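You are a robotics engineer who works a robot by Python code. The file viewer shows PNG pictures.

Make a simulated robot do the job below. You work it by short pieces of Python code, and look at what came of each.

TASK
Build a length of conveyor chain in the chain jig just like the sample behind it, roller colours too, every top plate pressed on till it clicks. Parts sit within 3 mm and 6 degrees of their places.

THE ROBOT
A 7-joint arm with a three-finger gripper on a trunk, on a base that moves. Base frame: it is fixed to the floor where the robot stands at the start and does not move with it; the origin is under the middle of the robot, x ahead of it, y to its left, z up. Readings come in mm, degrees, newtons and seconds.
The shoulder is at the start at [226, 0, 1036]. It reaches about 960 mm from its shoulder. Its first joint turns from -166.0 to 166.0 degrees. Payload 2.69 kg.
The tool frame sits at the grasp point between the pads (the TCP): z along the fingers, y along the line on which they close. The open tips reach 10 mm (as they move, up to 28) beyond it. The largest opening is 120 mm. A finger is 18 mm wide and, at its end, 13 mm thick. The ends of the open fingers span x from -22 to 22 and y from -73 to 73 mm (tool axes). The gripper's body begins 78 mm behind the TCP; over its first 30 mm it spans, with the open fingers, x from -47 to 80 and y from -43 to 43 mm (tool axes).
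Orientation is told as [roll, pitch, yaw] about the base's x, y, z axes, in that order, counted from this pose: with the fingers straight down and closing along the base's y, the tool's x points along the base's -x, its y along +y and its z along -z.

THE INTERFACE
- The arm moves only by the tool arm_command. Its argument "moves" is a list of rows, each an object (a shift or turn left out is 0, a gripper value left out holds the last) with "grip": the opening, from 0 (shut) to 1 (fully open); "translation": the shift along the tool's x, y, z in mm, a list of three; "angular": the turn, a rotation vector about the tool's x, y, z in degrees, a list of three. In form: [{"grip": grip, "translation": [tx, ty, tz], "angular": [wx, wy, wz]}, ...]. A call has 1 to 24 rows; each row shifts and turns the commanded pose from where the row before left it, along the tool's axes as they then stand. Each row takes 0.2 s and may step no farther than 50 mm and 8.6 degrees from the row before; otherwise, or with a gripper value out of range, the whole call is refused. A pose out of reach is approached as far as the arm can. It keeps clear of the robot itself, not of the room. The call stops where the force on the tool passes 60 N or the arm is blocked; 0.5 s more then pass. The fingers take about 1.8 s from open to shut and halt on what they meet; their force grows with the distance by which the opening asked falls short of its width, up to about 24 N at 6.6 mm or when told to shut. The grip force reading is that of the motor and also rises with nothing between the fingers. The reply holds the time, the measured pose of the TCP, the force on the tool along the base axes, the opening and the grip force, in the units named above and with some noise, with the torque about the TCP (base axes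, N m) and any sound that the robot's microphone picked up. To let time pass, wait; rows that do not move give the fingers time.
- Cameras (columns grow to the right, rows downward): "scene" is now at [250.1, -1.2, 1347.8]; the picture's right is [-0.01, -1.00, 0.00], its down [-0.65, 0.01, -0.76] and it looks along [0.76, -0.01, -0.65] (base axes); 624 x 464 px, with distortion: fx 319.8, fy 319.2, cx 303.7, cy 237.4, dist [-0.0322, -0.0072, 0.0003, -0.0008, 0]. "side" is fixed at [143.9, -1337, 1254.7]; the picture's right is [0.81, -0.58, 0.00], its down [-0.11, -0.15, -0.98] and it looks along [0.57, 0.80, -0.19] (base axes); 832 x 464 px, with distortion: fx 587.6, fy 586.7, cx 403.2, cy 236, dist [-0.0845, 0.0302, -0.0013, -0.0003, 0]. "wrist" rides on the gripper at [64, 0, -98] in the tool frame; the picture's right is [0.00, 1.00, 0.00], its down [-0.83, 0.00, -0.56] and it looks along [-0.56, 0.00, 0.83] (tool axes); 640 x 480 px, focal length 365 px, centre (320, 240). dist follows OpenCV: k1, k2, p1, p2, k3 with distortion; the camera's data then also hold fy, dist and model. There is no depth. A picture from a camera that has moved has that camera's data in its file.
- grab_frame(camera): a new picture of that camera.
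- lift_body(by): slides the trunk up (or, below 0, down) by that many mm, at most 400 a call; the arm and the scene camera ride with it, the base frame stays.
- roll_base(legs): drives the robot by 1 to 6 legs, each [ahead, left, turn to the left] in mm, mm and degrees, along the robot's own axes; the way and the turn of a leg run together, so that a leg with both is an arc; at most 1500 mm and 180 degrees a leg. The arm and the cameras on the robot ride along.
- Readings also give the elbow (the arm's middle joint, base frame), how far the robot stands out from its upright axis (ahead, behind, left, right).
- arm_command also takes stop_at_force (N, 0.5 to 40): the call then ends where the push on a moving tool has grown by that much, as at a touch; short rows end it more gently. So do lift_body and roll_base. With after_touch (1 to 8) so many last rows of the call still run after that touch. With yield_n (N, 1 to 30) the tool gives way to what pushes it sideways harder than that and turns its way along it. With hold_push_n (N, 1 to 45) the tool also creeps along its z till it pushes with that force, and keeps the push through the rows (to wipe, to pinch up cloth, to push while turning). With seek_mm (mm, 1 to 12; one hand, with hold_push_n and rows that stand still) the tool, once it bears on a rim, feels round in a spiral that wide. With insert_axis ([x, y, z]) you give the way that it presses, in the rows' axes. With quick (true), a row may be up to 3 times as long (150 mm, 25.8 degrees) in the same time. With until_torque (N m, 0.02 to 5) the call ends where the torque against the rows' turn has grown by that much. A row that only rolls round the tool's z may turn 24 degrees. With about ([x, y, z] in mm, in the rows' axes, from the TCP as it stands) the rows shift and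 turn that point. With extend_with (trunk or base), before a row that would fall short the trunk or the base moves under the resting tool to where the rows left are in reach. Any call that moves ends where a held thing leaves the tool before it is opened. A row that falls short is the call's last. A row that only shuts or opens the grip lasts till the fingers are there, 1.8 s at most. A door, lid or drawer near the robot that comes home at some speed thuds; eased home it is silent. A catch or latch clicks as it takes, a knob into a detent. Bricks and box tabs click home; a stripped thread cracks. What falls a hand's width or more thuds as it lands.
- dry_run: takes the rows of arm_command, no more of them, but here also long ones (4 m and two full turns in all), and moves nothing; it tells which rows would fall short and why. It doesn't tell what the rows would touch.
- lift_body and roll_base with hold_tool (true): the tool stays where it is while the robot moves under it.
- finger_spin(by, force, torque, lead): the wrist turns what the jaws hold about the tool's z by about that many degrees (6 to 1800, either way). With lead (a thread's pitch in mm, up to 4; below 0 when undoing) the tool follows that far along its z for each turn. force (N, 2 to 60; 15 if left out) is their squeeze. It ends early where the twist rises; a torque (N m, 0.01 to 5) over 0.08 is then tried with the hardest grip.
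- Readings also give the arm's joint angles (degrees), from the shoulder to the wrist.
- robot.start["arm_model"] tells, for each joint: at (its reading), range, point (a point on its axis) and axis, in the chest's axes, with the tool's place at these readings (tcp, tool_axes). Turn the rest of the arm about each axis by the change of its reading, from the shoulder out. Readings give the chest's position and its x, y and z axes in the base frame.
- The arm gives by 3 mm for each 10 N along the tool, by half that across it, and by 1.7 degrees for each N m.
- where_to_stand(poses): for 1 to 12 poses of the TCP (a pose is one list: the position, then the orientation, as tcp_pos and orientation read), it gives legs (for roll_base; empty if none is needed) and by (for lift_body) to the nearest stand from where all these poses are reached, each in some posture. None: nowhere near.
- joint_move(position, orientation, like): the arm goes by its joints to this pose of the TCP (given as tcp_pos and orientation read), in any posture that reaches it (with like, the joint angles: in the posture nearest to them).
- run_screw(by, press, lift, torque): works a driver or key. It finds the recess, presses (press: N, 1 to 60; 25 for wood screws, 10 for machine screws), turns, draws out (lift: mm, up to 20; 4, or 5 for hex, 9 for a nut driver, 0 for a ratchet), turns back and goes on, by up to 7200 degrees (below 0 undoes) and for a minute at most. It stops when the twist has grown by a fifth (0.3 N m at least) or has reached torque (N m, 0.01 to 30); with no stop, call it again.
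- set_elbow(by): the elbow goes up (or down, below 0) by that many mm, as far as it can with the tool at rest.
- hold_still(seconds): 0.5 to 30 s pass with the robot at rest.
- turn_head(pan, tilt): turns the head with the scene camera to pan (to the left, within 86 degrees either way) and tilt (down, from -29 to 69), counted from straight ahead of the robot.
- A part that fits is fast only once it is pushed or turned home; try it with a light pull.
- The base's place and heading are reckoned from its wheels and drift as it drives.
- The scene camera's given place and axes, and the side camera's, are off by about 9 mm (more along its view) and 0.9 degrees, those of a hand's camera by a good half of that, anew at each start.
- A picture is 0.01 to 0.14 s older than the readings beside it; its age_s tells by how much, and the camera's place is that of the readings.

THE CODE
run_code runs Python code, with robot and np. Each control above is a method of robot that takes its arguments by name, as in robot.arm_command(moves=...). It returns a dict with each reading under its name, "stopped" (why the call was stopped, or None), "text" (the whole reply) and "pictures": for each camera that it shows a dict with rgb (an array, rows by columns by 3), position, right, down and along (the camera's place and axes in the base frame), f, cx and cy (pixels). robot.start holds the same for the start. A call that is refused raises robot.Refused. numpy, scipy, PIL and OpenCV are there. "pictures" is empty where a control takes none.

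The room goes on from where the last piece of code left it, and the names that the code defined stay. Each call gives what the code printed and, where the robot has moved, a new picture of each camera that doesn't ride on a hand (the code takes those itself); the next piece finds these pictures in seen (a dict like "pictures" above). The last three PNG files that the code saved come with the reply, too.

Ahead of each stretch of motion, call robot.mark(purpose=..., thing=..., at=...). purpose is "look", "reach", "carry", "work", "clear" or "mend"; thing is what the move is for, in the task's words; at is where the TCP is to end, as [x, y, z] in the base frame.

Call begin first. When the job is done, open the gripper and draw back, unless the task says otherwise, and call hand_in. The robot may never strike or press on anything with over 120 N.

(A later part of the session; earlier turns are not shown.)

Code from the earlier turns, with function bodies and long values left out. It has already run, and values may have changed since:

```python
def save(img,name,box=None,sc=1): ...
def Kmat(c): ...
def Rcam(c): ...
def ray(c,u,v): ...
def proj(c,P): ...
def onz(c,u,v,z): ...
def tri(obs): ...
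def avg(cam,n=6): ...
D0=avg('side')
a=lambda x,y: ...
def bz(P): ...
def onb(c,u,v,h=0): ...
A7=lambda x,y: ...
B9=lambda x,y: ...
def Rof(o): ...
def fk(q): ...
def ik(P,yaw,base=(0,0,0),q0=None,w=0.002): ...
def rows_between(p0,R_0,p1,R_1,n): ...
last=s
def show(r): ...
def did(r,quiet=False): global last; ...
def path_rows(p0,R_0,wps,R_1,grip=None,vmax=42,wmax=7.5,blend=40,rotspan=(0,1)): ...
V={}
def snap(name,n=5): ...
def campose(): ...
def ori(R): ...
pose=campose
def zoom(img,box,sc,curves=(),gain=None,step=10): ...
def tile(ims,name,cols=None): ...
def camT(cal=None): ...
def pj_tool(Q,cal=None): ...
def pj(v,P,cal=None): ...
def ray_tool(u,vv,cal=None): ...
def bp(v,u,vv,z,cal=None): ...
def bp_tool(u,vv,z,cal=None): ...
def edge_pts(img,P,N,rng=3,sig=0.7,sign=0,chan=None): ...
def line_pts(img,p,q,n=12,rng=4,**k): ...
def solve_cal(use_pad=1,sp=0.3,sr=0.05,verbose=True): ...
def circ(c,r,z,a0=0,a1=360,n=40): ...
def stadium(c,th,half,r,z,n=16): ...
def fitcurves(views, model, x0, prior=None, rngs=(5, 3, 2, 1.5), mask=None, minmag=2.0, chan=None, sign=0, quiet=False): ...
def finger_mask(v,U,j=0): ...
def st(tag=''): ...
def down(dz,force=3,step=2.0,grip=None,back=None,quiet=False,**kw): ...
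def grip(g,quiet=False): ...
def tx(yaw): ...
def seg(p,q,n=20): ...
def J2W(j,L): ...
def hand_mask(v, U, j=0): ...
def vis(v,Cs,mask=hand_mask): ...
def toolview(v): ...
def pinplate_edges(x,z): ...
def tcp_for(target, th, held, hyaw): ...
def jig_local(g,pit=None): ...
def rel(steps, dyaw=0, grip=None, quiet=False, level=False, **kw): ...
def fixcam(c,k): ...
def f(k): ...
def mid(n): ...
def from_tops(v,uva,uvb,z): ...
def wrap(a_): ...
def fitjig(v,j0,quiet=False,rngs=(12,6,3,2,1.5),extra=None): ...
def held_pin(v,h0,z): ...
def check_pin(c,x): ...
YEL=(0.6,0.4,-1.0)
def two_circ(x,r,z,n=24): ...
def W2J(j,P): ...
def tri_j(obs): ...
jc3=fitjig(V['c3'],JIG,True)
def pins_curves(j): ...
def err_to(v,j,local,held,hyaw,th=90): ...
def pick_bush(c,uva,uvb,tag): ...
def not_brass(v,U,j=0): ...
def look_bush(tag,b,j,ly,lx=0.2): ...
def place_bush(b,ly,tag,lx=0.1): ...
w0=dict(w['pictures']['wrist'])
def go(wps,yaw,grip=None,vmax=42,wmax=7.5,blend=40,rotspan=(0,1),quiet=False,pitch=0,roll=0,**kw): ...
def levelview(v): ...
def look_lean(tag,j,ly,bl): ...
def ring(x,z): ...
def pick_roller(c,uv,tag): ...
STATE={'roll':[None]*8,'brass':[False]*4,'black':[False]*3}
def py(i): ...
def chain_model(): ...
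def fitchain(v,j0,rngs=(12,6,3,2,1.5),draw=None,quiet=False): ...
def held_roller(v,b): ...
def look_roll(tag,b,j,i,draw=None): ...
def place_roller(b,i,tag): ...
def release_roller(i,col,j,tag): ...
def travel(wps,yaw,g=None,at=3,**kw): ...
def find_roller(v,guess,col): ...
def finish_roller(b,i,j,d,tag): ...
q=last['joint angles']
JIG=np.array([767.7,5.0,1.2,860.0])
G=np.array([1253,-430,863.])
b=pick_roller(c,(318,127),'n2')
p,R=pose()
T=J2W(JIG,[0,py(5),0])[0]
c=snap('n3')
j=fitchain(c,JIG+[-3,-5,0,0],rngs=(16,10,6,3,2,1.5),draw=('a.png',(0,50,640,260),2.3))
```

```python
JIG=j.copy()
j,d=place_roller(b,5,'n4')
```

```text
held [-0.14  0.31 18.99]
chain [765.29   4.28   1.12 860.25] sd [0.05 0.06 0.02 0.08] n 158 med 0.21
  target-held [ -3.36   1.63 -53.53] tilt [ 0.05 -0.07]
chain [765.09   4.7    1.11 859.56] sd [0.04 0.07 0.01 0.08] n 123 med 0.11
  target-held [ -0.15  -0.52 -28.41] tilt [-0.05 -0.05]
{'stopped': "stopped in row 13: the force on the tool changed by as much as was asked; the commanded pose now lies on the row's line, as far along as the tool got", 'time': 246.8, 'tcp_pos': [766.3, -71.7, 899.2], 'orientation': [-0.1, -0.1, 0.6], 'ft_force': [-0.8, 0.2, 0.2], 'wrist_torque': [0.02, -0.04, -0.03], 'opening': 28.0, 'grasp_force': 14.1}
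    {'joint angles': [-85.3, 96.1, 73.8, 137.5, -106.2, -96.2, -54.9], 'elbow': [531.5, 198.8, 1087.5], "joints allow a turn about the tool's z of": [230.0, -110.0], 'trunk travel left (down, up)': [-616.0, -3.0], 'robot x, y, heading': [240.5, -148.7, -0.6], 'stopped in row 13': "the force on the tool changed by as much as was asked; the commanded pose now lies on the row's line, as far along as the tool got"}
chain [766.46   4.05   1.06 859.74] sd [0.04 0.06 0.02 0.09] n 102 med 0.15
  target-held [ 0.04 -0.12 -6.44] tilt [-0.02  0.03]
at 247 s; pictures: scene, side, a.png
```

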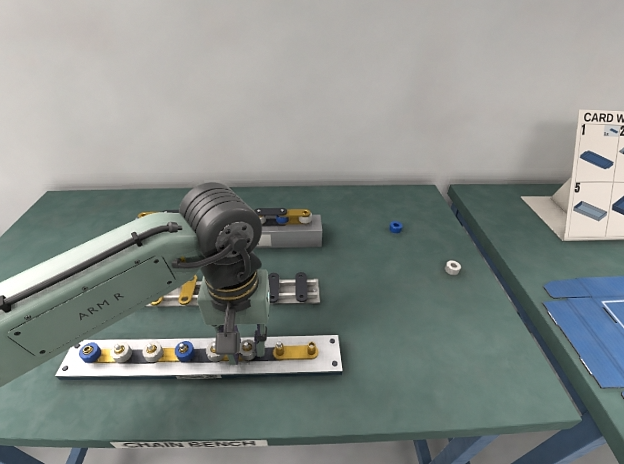

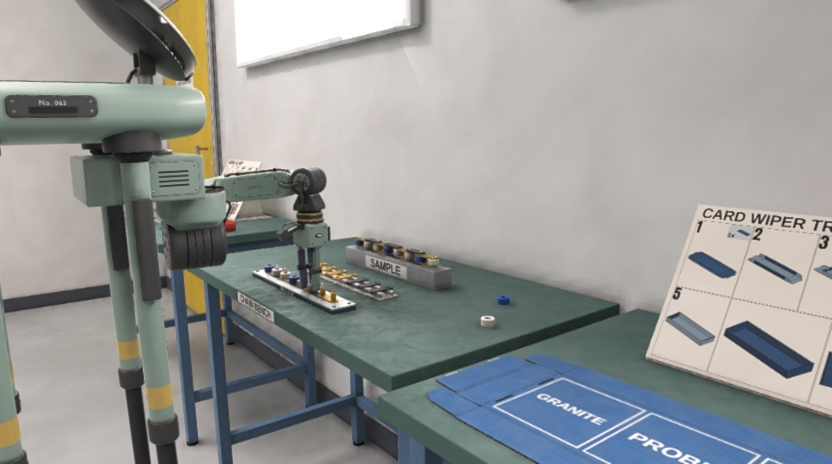

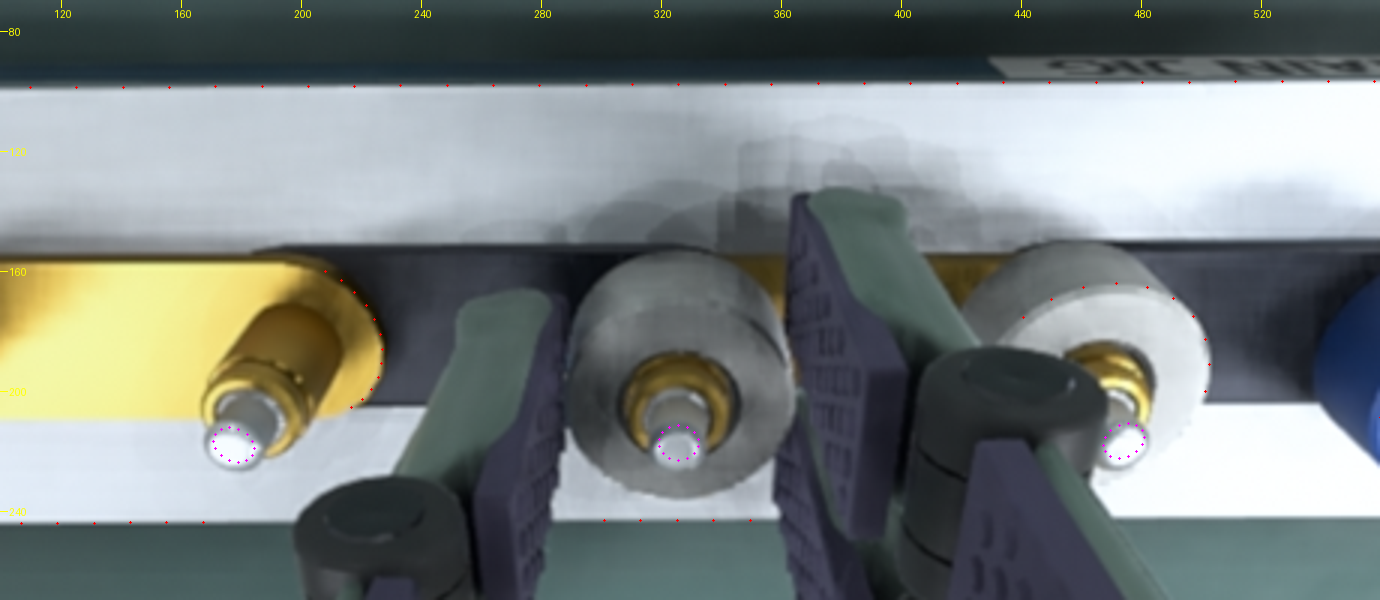

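```python
JIG=np.array([765.6,4.3,1.1,860.0])
release_roller(5,'white',j,'n5')
G=np.array([1099,-390,863.])
robot.mark(purpose='reach',thing='blue roller (right)',at=[1099,-390,882])
p,R=pose()
travel([[p[0],p[1],960],[1000,-320,950],[1099,-390,930]],1.3,46/120,blend=25);st()
c=snap('o1');uv=find_roller(c,G,'blue')
assert np.linalg.norm(bp(c,*uv,863)-G)<12
b=pick_roller(c,uv,'o2')
robot.mark(purpose='carry',thing='blue roller onto the seventh bush from the left',at=[768,-123,899])
p,R=pose();T=J2W(JIG,[0,py(6),0])[0]
travel([[p[0],p[1],955],[T[0],T[1],947]],1.3,blend=35);st()
j,d=place_roller(b,6,'o3')
```

```text
roller top in jig frame [ 0.49  0.12 19.37]
 pose [1097.68 -391.9   929.33] [-0.08  0.06  1.38]
found (np.float64(323.5), np.float64(159.9)) expected [327.73 158.81] [1099.59 -391.99  863.  ]
fit [1100.21 -392.1 ] n 80 med 0.26
 pose [1100.45 -390.93  886.81] [ 0.04 -0.1   1.25]
fit [1099.4  -390.8   863.31] n 82 med 0.25
in tool [ 1.09  0.14 23.5 ]
{'stopped': None, 'time': 253.3, 'tcp_pos': [1099.9, -390.8, 881.5], 'orientation': [0.1, 0.0, 1.0], 'ft_force': [0.6, 0.9, -0.4], 'wrist_torque': [-0.01, -0.01, 0.04], 'opening': 28.1, 'grasp_force': 13.3}
    {'joint angles': [-5.3, 98.6, 92.7, 50.7, -98.3, -93.3, -46.8], 'elbow': [826.3, -158.9, 1090.4], "joints allow a turn about the tool's z of": [210.0, -120.0], 'trunk travel left (down, up)': [-616.0, -3.0], 'robot x, y, heading': [240.5, -148.7, -0.6]}
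fit [ 0.24  0.29 19.13] n 66 med 0.23
 pose [ 767.38 -121.28  948.36] [-0.05 -0.06  1.25]
held [ 0.49  0.14 19.14]
chain [763.95   4.01   1.08 861.52] sd [0.04 0.04 0.02 0.07] n 131 med 0.12
  target-held [ -0.43  -1.79 -52.51] tilt [-0.05 -0.06]
chain [765.01   5.37   1.09 859.58] sd [0.05 0.04 0.02 0.07] n 107 med 0.12
  target-held [  0.58  -0.01 -29.23] tilt [-0.06 -0.05]
{'stopped': "stopped in row 14: the force on the tool changed by as much as was asked; the commanded pose now lies on the row's line, as far along as the tool got", 'time': 261.4, 'tcp_pos': [768.8, -124.5, 900.5], 'orientation': [0.1, 0.0, 1.0], 'ft_force': [-1.8, 0.5, 0.1], 'wrist_torque': [-0.02, 0.01, -0.01], 'opening': 28.1, 'grasp_force': 13.6}
    {'joint angles': [-77.3, 99.0, 74.3, 138.9, -107.7, -93.3, -64.7], 'elbow': [577.9, 183.1, 1102.1], "joints allow a turn about the tool's z of": [240.0, -100.0], 'trunk travel left (down, up)': [-616.0, -3.0], 'robot x, y, heading': [240.5, -148.8, -0.6], 'stopped in row 14': "the force on the tool changed by as much as was asked; the commanded pose now lies on the row's line, as far along as the tool got"}
chain [765.53   4.81   1.02 858.54] sd [0.05 0.04 0.02 0.06] n 93 med 0.08
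  target-held [-0.27  0.32 -6.27] tilt [-0.07 -0.13]
at 261 s; pictures: scene, side, b.png, c.png, a.png
```

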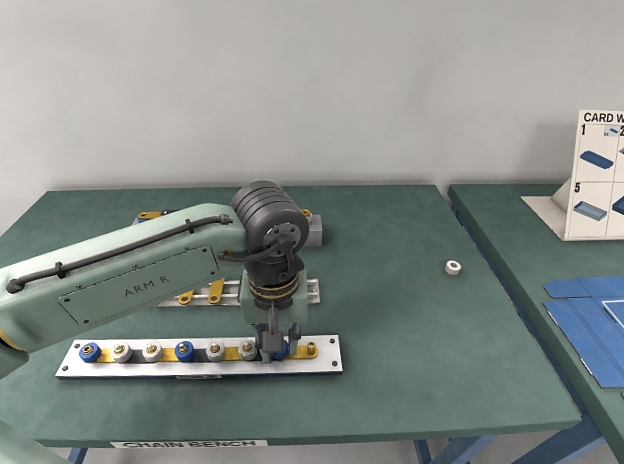

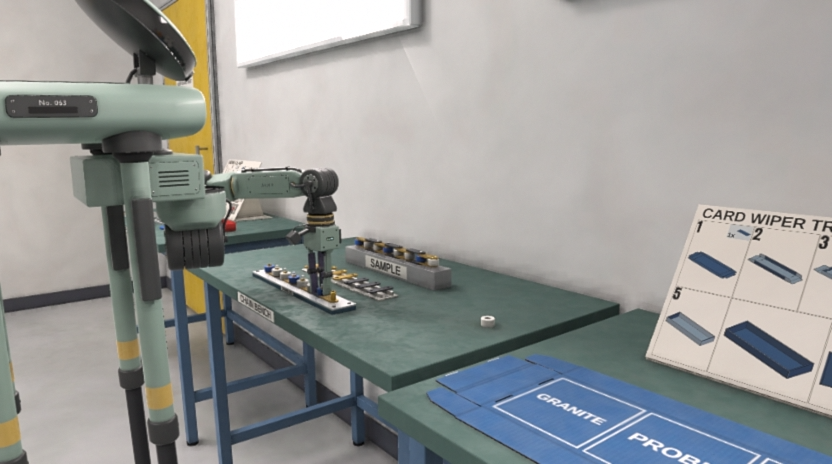

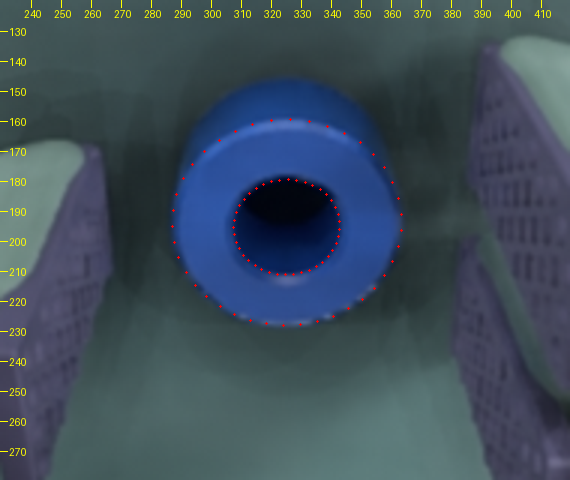

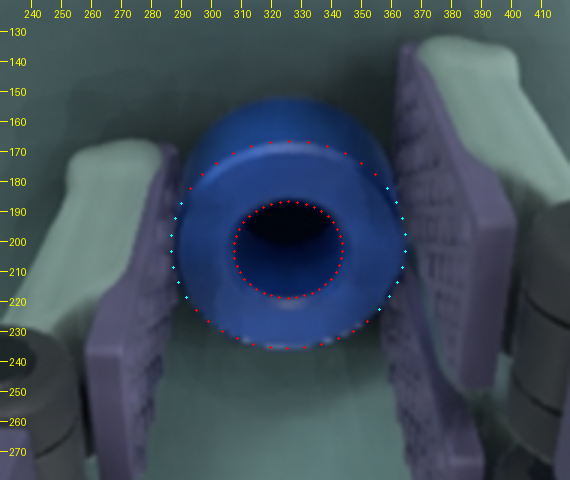

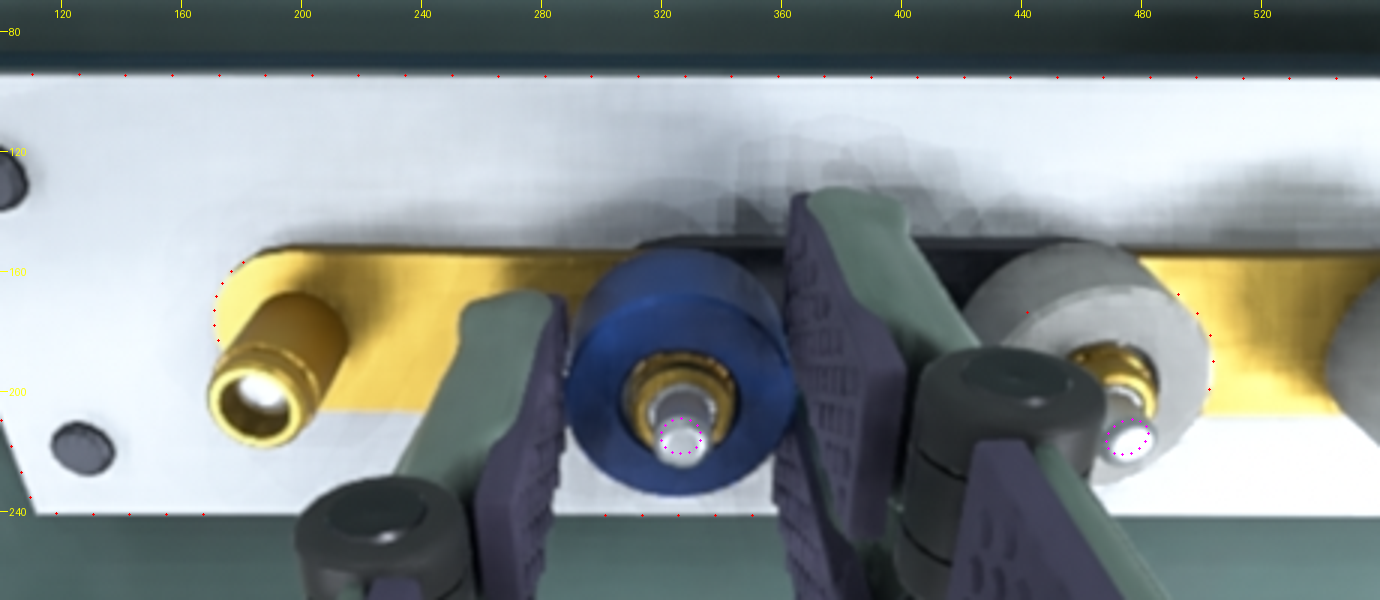

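```python
release_roller(6,'blue',j,'o4')
G=np.array([966,-482,863.])
robot.mark(purpose='reach',thing='white roller (right)',at=[966,-482,882])
p,R=pose()
travel([[p[0],p[1],958],[966,-482,930]],1.3,46/120,blend=25);st()
c=snap('p1');uv=find_roller(c,G,'white')
assert np.linalg.norm(bp(c,*uv,863)-G)<12
b=pick_roller(c,uv,'p2')
robot.mark(purpose='carry',thing='white roller onto the right end bush',at=[769,-173,899])
p,R=pose();T=J2W(JIG,[0,py(7),0])[0]
travel([[p[0],p[1],952],[T[0],T[1],945]],1.3,blend=35);st()
j,d=place_roller(b,7,'p3')
```

```text
roller top in jig frame [ 1.18  0.11 18.71]
 pose [ 963.28 -482.77  928.08] [0.26 0.11 1.33]
found (np.float64(325.5), np.float64(150.9)) expected [324.48 162.7 ] [ 960.21 -481.7   863.  ]
fit [ 960.98 -481.57] n 80 med 0.16
 pose [ 960.06 -482.13  887.39] [0.11 0.01 1.33]
fit [ 959.86 -481.34  862.23] n 82 med 0.16
in tool [ 0.19  0.74 25.16]
{'stopped': None, 'time': 266.9, 'tcp_pos': [961.3, -482.2, 881.7], 'orientation': [0.2, 0.0, 1.0], 'ft_force': [1.1, -0.6, 2.3], 'wrist_torque': [-0.01, 0.02, -0.01], 'opening': 28.0, 'grasp_force': 13.9}
    {'joint angles': [-6.7, 103.3, 94.3, 79.2, -103.8, -88.6, -73.3], 'elbow': [820.9, -150.0, 1120.3], "joints allow a turn about the tool's z of": [240.0, -110.0], 'trunk travel left (down, up)': [-616.0, -3.0], 'robot x, y, heading': [240.5, -148.7, -0.6]}
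fit [ 0.31  0.31 19.16] n 66 med 0.16
 pose [ 769.72 -171.25  945.63] [-0.04  0.16  1.28]
held [ 0.29  0.3  19.16]
chain [764.5    3.01   1.04 860.82] sd [0.07 0.05 0.03 0.11] n 103 med 0.13
  target-held [ -1.45  -3.78 -50.45] tilt [-0.04  0.16]
chain [765.34   3.83   1.04 859.78] sd [0.09 0.05 0.03 0.14] n 76 med 0.09
  target-held [ -1.27   1.78 -26.79] tilt [-0.34 -0.21]
{'stopped': "stopped in row 13: the force on the tool changed by as much as was asked; the commanded pose now lies on the row's line, as far along as the tool got", 'time': 274.5, 'tcp_pos': [768.2, -172.6, 899.7], 'orientation': [-0.4, -0.1, 0.8], 'ft_force': [-1.0, -0.2, 0.5], 'wrist_torque': [0.0, 0.02, -0.01], 'opening': 27.9, 'grasp_force': 13.6}
    {'joint angles': [-68.9, 101.7, 75.1, 139.1, -108.9, -90.4, -73.0], 'elbow': [626.4, 158.8, 1119.1], "joints allow a turn about the tool's z of": [250.0, -100.0], 'trunk travel left (down, up)': [-615.0, -1.0], 'robot x, y, heading': [240.5, -148.7, -0.6], 'stopped in row 13': "the force on the tool changed by as much as was asked; the commanded pose now lies on the row's line, as far along as the tool got"}
chain [764.16   3.67   1.11 859.59] sd [0.08 0.05 0.03 0.1 ] n 68 med 0.05
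  target-held [ 0.17 -0.04 -5.68] tilt [-0.4  -0.12]
at 274 s; pictures: scene, side, b.png, c.png, a.png
```

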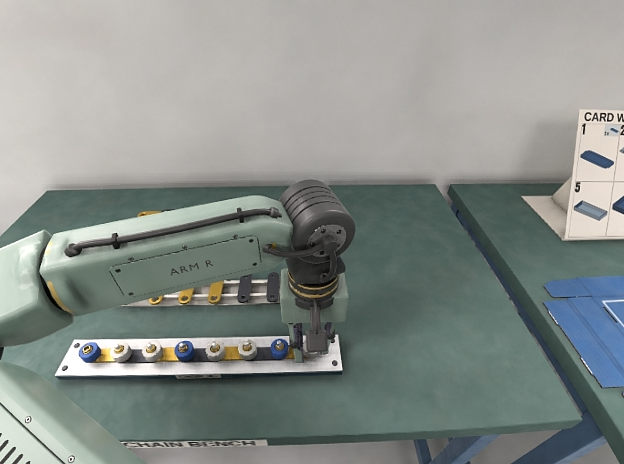

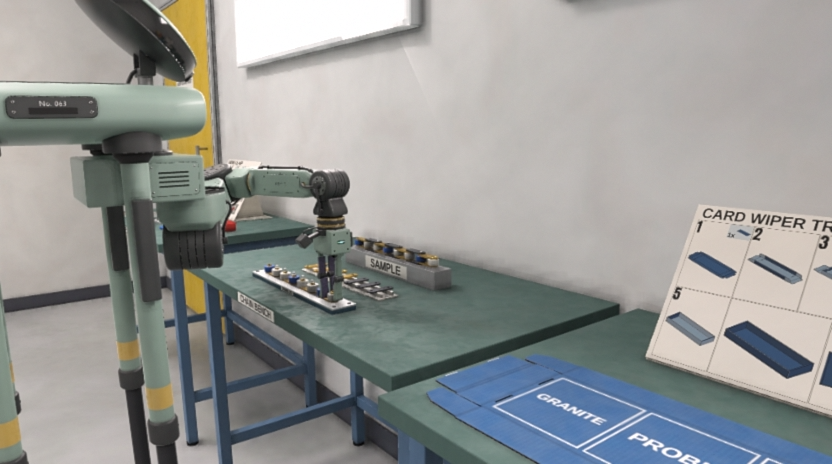

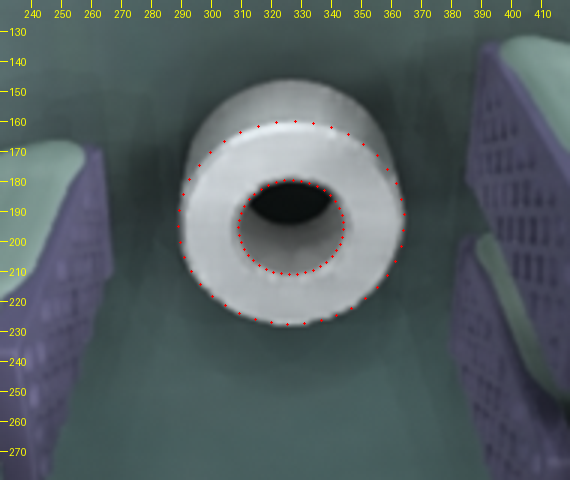

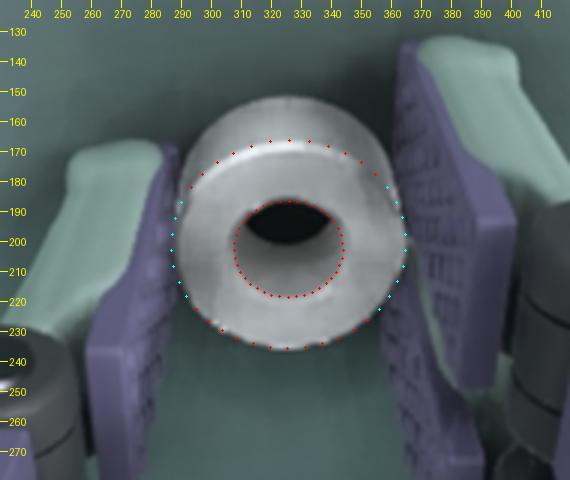

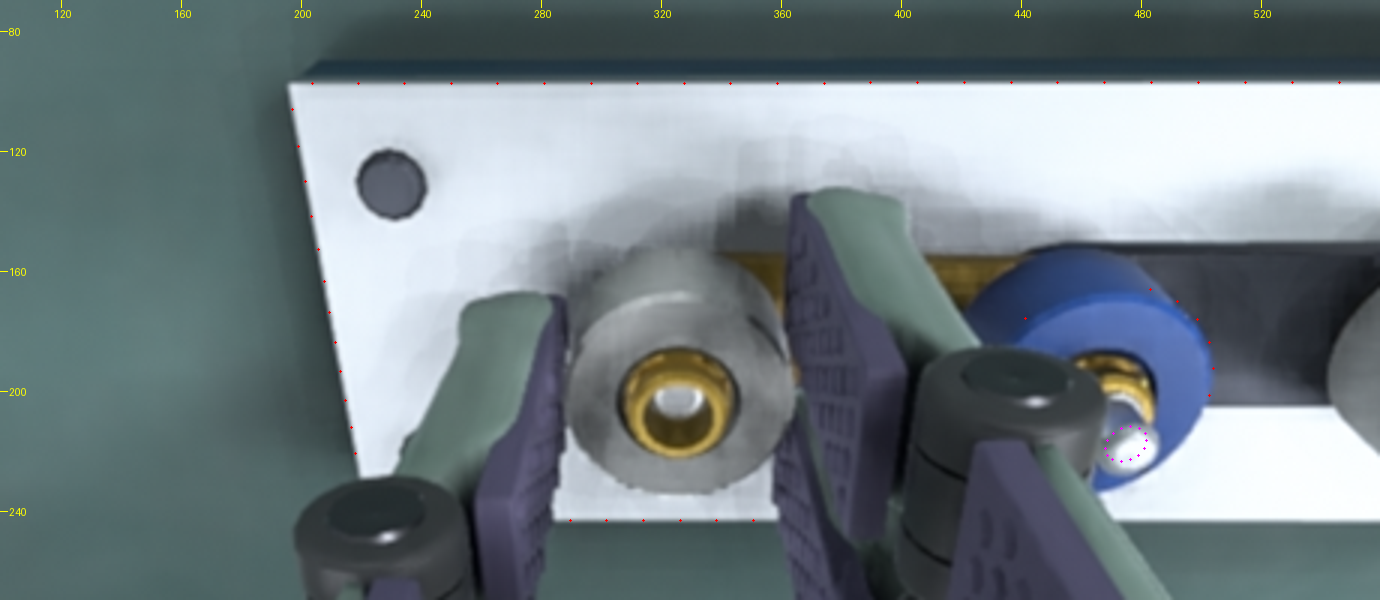

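```python
ST0=dict(STATE);
je4=fitjig(V['e4'],[772,5.6,1.38,860],True)
def plate_model(x,rh): return [stadium(x[:2],x[2],25.0,11.55,x[3])]+two_circ(x,rh,x[3])
v=V['c3'];p1=bp(v,337,325,864);p2=bp(v,337,376,864);print(p1,p2,np.linalg.norm(p1-p2))
x=fitcurves([v],lambda x:[stadium(x[:2],x[2],25.0,11.55,x[3])],np.r_[(p1+p2)[:2]/2,1.4,864],chan=YEL,rngs=(4,3,2,1.5))
print(W2J(jc3,[x[0],x[1],x[3]]))
tile([zoom(v['rgb'],(210,290,460,400),5,[pj(v,stadium(x[:2],x[2],25,11.55,x[3]))]),zoom(V['i1']['rgb'],(0,260,150,370),6)],'a.png',1)
tile([zoom(D0['rgb'],(295,255,405,305),12),zoom(V['f1']['rgb'],(420,320,490,430),6)],'b.png',1)
tile([zoom(V['d1']['rgb'],(0,90,130,330),4)],'c.png')
```

```text
[881.52 119.33 864.  ] [931.97 120.87 864.  ] 50.480661875730505
fit [906.43 119.83   1.56 864.64] n 64 med 0.19
[[138.62 109.71   5.06]]
at 274 s; pictures: a.png, b.png, c.png
```

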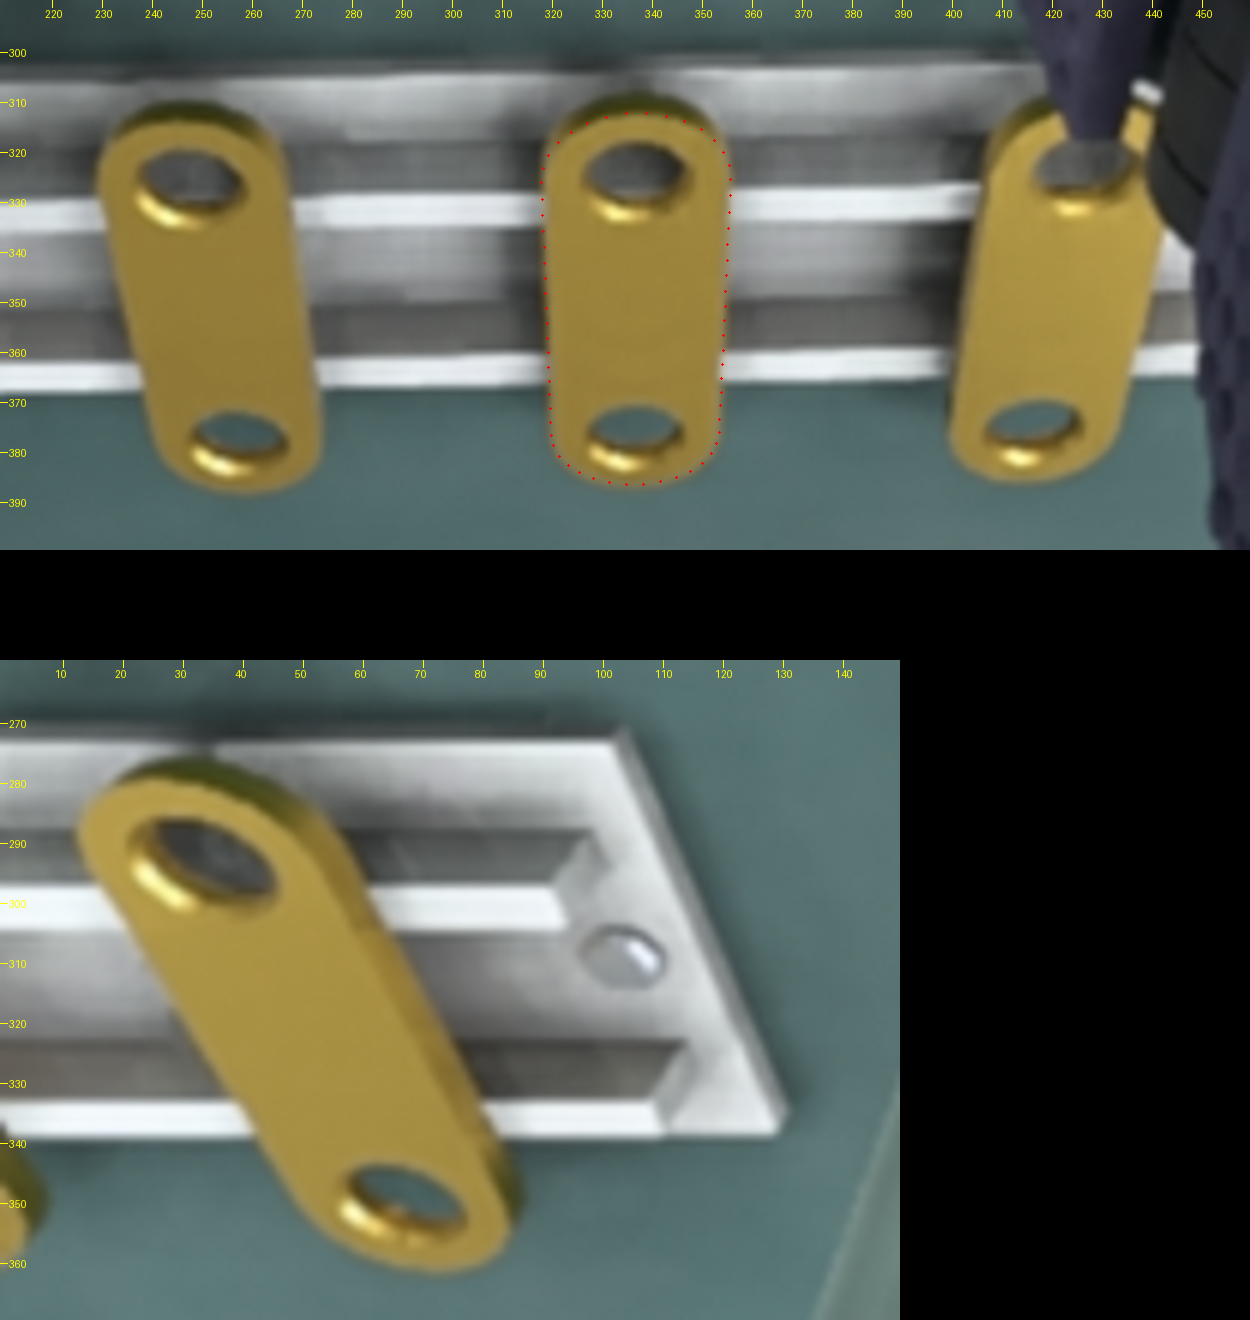

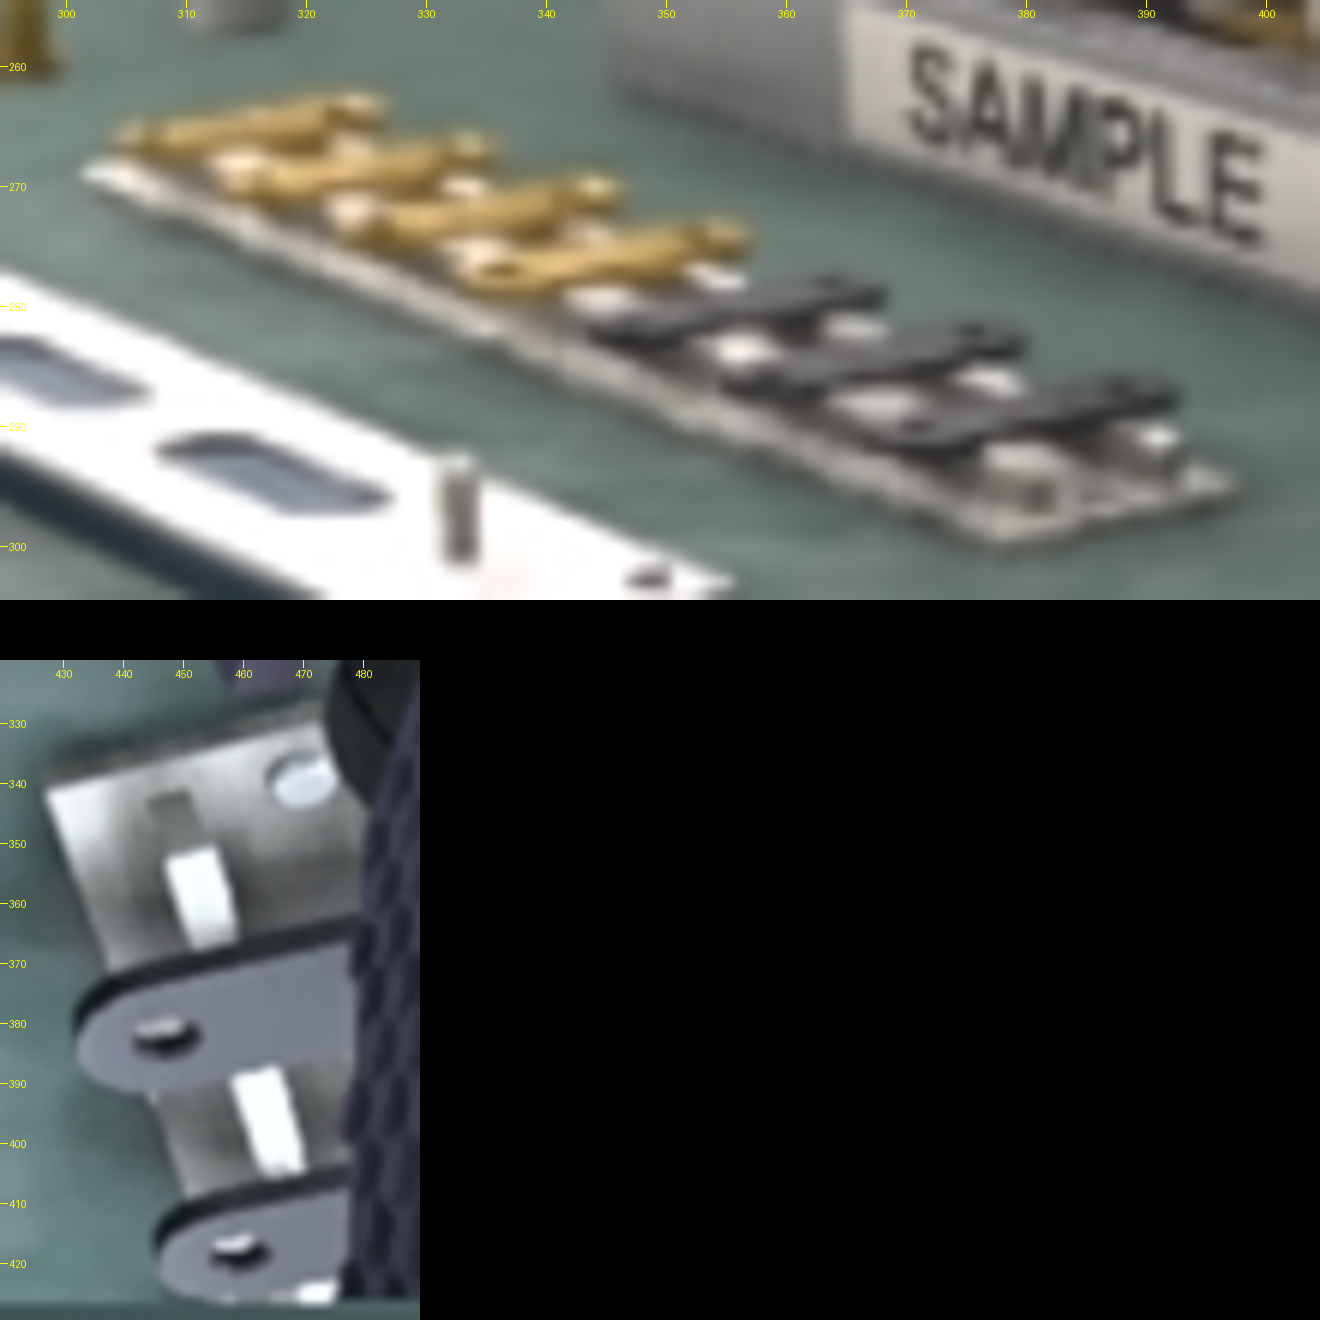

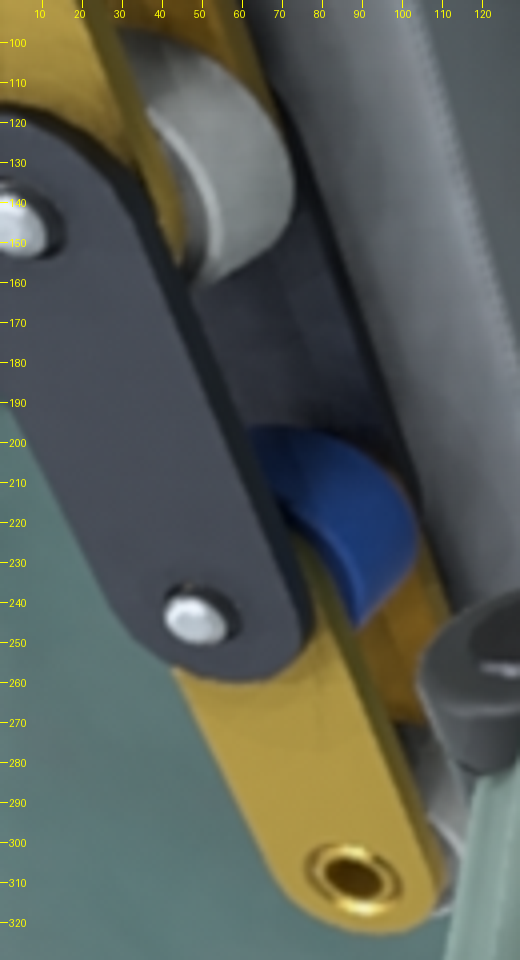

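```python
JIG=np.array([764.9,4.0,1.08,860.0])
release_roller(7,'white',j,'p4')
G=J2W(JIG,[138.6,-2.3,5])[0]
robot.mark(purpose='reach',thing='first brass top plate (rack)',at=[round(G[0]),round(G[1]),886])
p,R=pose()
travel([[p[0],p[1],958],[G[0],G[1],925]],JIG[2]-90,88/120,blend=25,rotspan=(0.17,1));st()
c=snap('q1');save(c['rgb'],'a.png',sc=2)
```

```text
roller top in jig frame [ 0.45 -0.14 19.31]
 pose [905.75   1.55 923.1 ] [ -0.04  -0.09 -88.74]
at 279 s; pictures: scene, side, b.png, a.png
```

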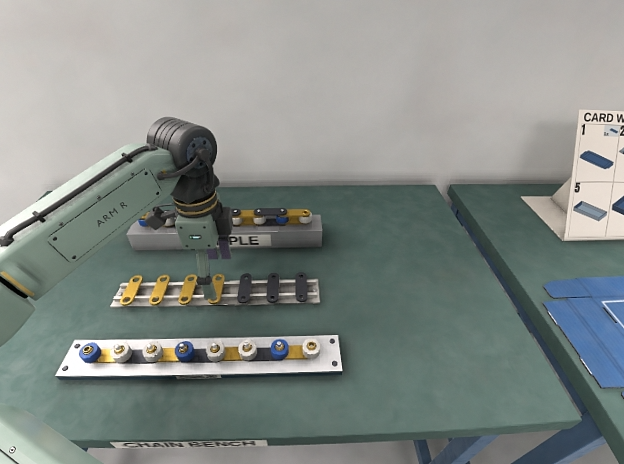

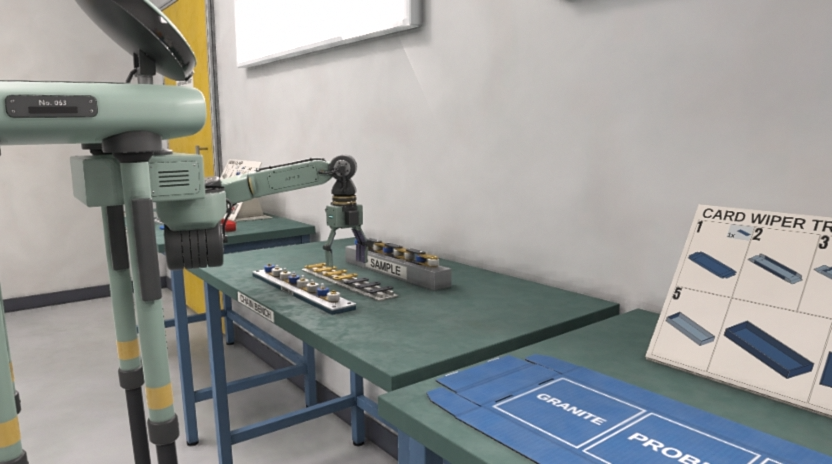

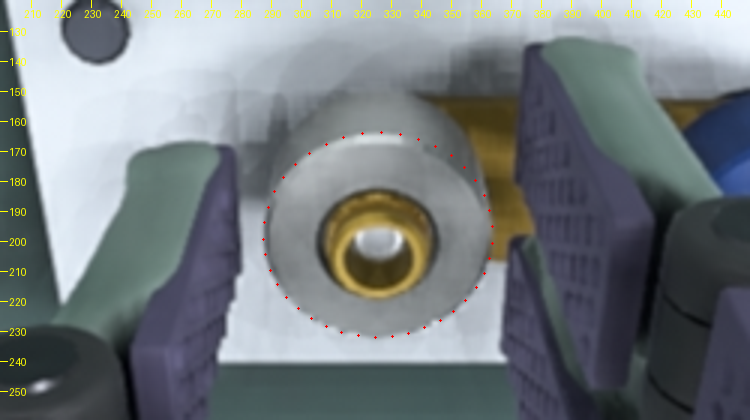

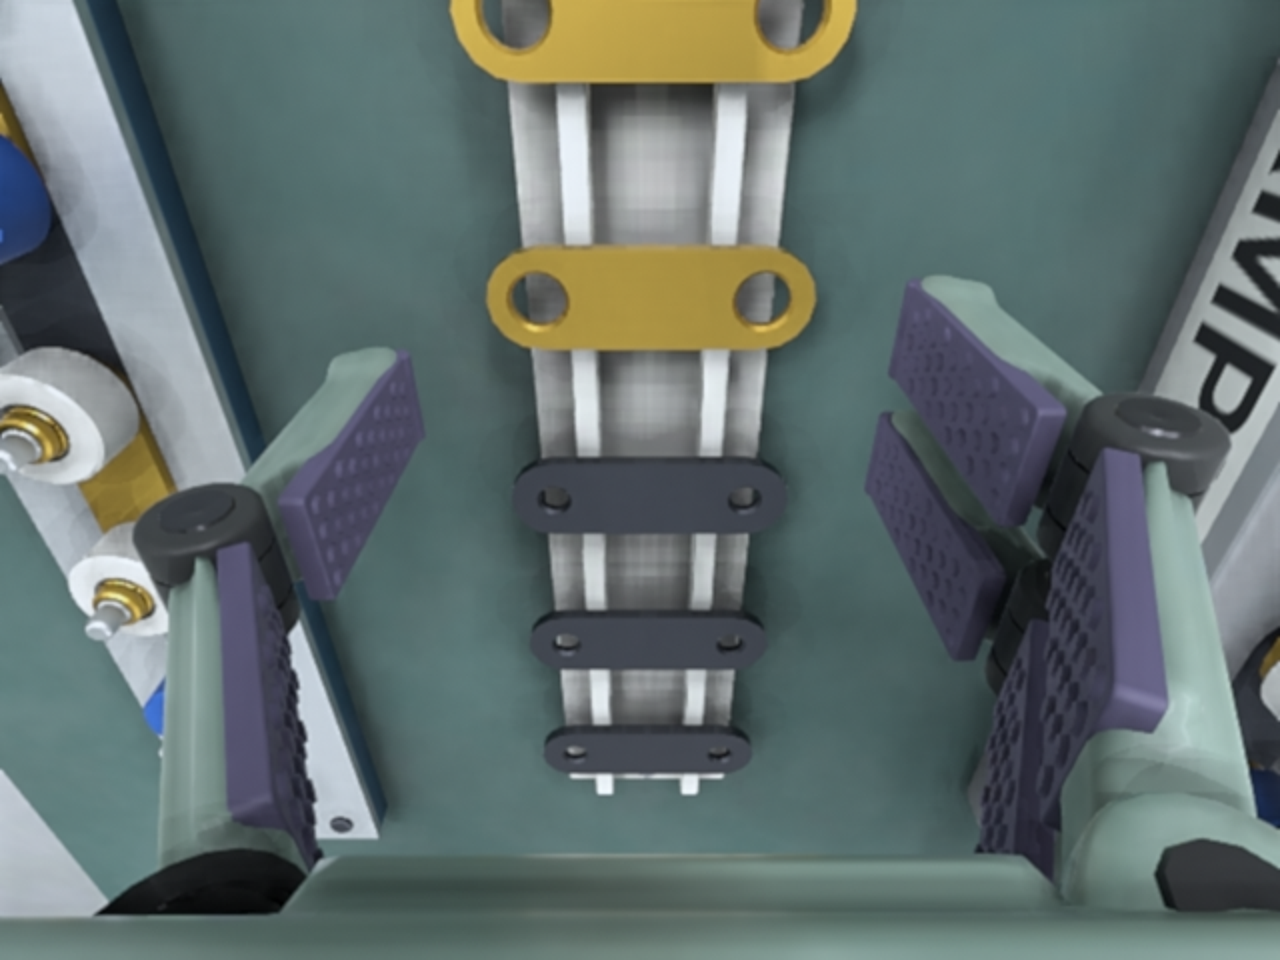

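```python
TH=4.0
def silh(v,x,up=1,t=None):
    # silhouette of a flat plate: far edges at its top, near edges at its bottom
    t=TH if t is None else t
    C=stadium(x[:2],x[2],25.0,11.55,x[3],20);tg=np.gradient(C[:,:2],axis=0);N=np.c_[tg[:,1],-tg[:,0]]
    o=v['pt']+v['Rt']@camT()[0];near=((o[:2]-C[:,:2])*N).sum(1)>0
    C[near,2]-=up*t;return [C]
def fitplate(v,x0,chan=None,up=1,rngs=(8,4,2,1.5),prior=None,quiet=False):
    return fitcurves([v],lambda x:silh(v,x,up),x0,chan=chan,rngs=rngs,mask=hand_mask,prior=prior,quiet=quiet)
p=bp(c,325.5,149,864.6)
x=fitplate(c,[p[0],p[1],1.2,864.6],YEL)
RACK={}
for k,(u,vv) in enumerate([(325,248.5),(324,321),(323.7,376)]):
    p=bp(c,u,vv,x[3]);RACK[4+k]=fitplate(c,[p[0],p[1],1.2,x[3]],prior=[9,9,3,1],rngs=(4,2,1.5))
tile([zoom(c['rgb'],(230,110,420,400),4,vis(c,silh(c,x)+sum([silh(c,RACK[k]) for k in RACK],[])))],'b.png')
go([[x[0],x[1],905],[x[0],x[1],892]],x[2]-90,grip=85/120,vmax=20,blend=8,quiet=True);st()
v=snap('q2');x=fitplate(v,x,YEL)
e=v['Rt'].T@(np.r_[x[:2],x[3]]-v['pt']);dy=(x[2]-90-ori(v['Rt'])[2]+90)%180-90;print('in tool',e,dy,last['opening'])
tile([zoom(v['rgb'],(170,110,480,270),4,vis(v,silh(v,x)))],'a.png')
```

```text
fit [906.17   6.41   1.24 863.33] n 80 med 0.38
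fit [907.34 -48.52   1.3  863.13] n 82 med 0.25
fit [ 908.61 -103.57    1.38  863.21] n 81 med 0.31
fit [ 909.86 -158.7     1.26  863.05] n 84 med 0.25
 pose [904.3    5.86 892.66] [ -0.11  -0.14 -88.95]
fit [905.64   6.03   1.14 863.59] n 80 med 0.33
in tool [ 0.22  1.4  29.07] 0.08961242764908661 84.2
at 280 s; pictures: scene, side, b.png, a.png
```

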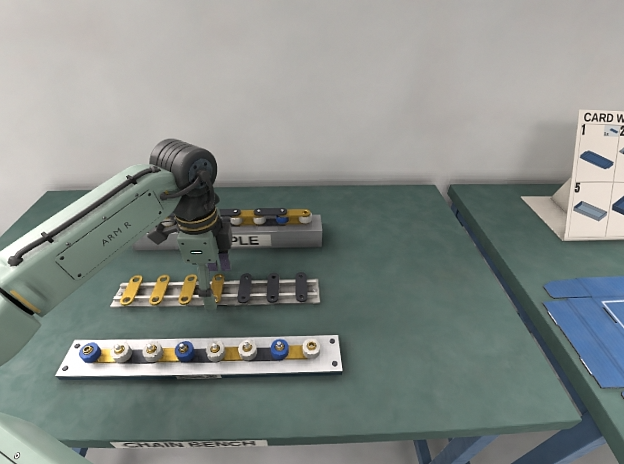

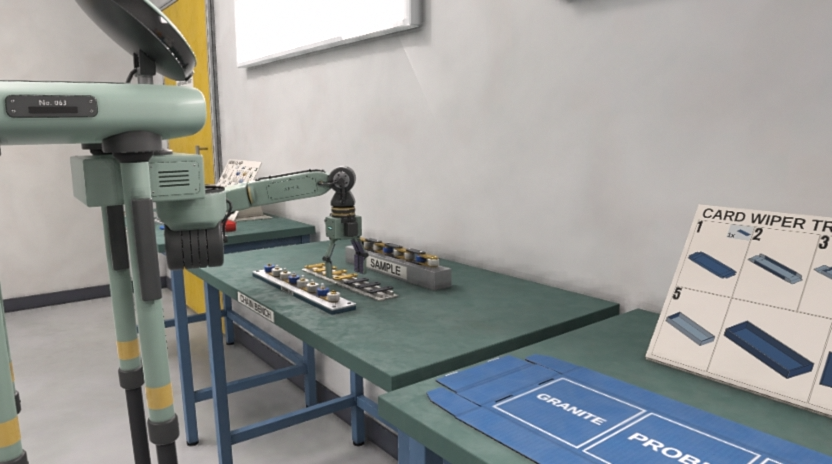

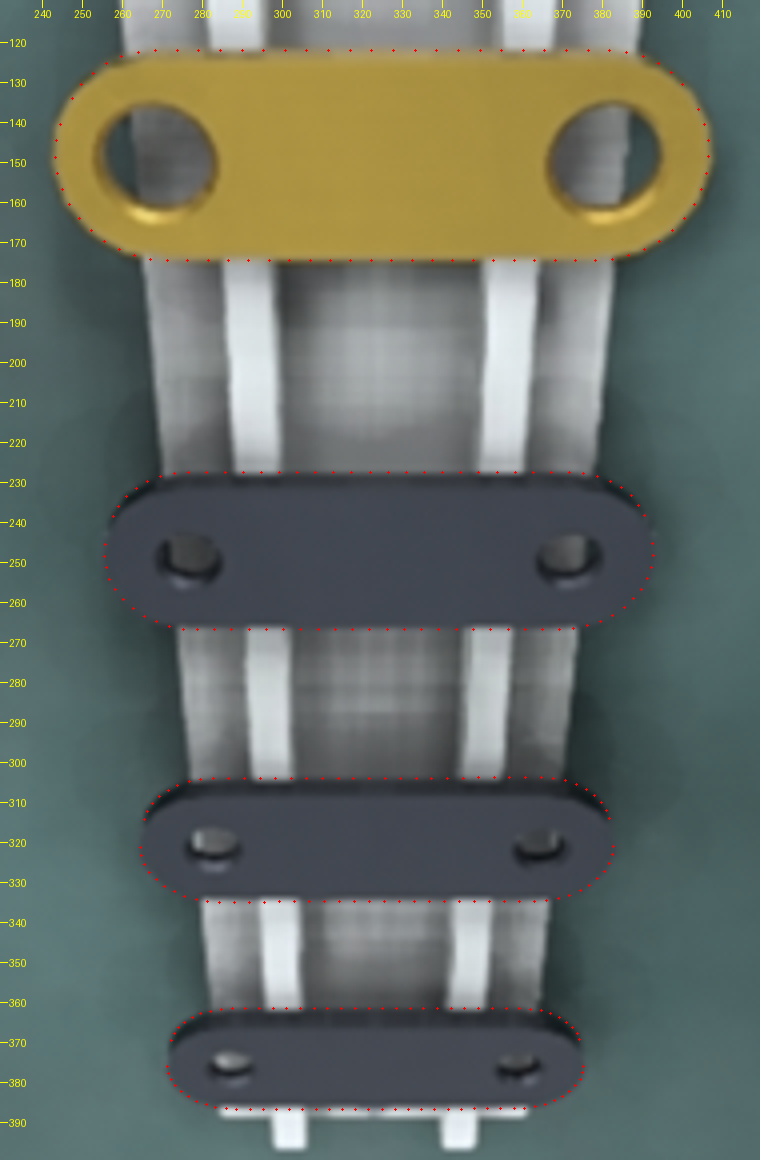

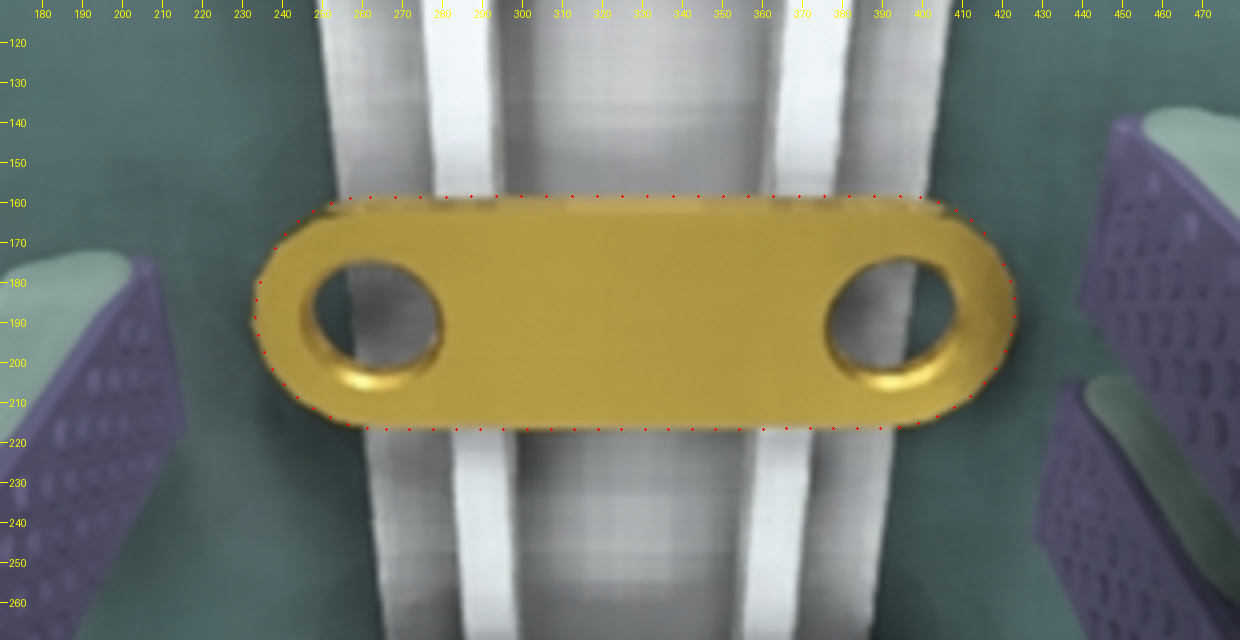

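```python
def close_plate(e,dy,tag,chan):
    dz=e[2]-21.0
    r=did(robot.arm_command(moves=[{'translation':[e[0]*0.8,(e[1]-0.35)*0.8,dz*0.55],'angular':[0,0,-dy if abs(dy)>0.5 else 0]},{'translation':[0,0,dz*0.45]},{'translation':[0,0,0],'grip':80/120},{'grip':65.5/120}]))
    v=snap(tag);h=fitplate(toolview(v),[0,0.4,90,21],chan,up=-1)
    tile([zoom(v['rgb'],(170,110,480,270),4,vis(toolview(v),silh(toolview(v),h,-1)))],'a.png');return h
h=close_plate(e,dy,'q3',YEL)
```

```text
{'stopped': None, 'time': 282.3, 'tcp_pos': [905.5, 5.5, 885.2], 'orientation': [-0.1, -0.1, -89.1], 'ft_force': [0.1, 0.0, -0.2], 'wrist_torque': [0.02, 0.0, 0.01], 'opening': 72.8, 'grasp_force': 23.3}
    {'mean force': [0.17, -0.17, 0.09], 'joint angles': [-74.8, 93.2, 80.1, 109.0, -96.4, -98.4, 53.8], 'elbow': [596.7, 182.1, 1065.7], "joints allow a turn about the tool's z of": [110.0, -230.0], 'trunk travel left (down, up)': [-615.0, -1.0], 'robot x, y, heading': [240.5, -148.7, -0.6]}
fit [-0.47  0.67 90.06 22.81] n 61 med 0.16
at 282 s; pictures: scene, side, a.png
```

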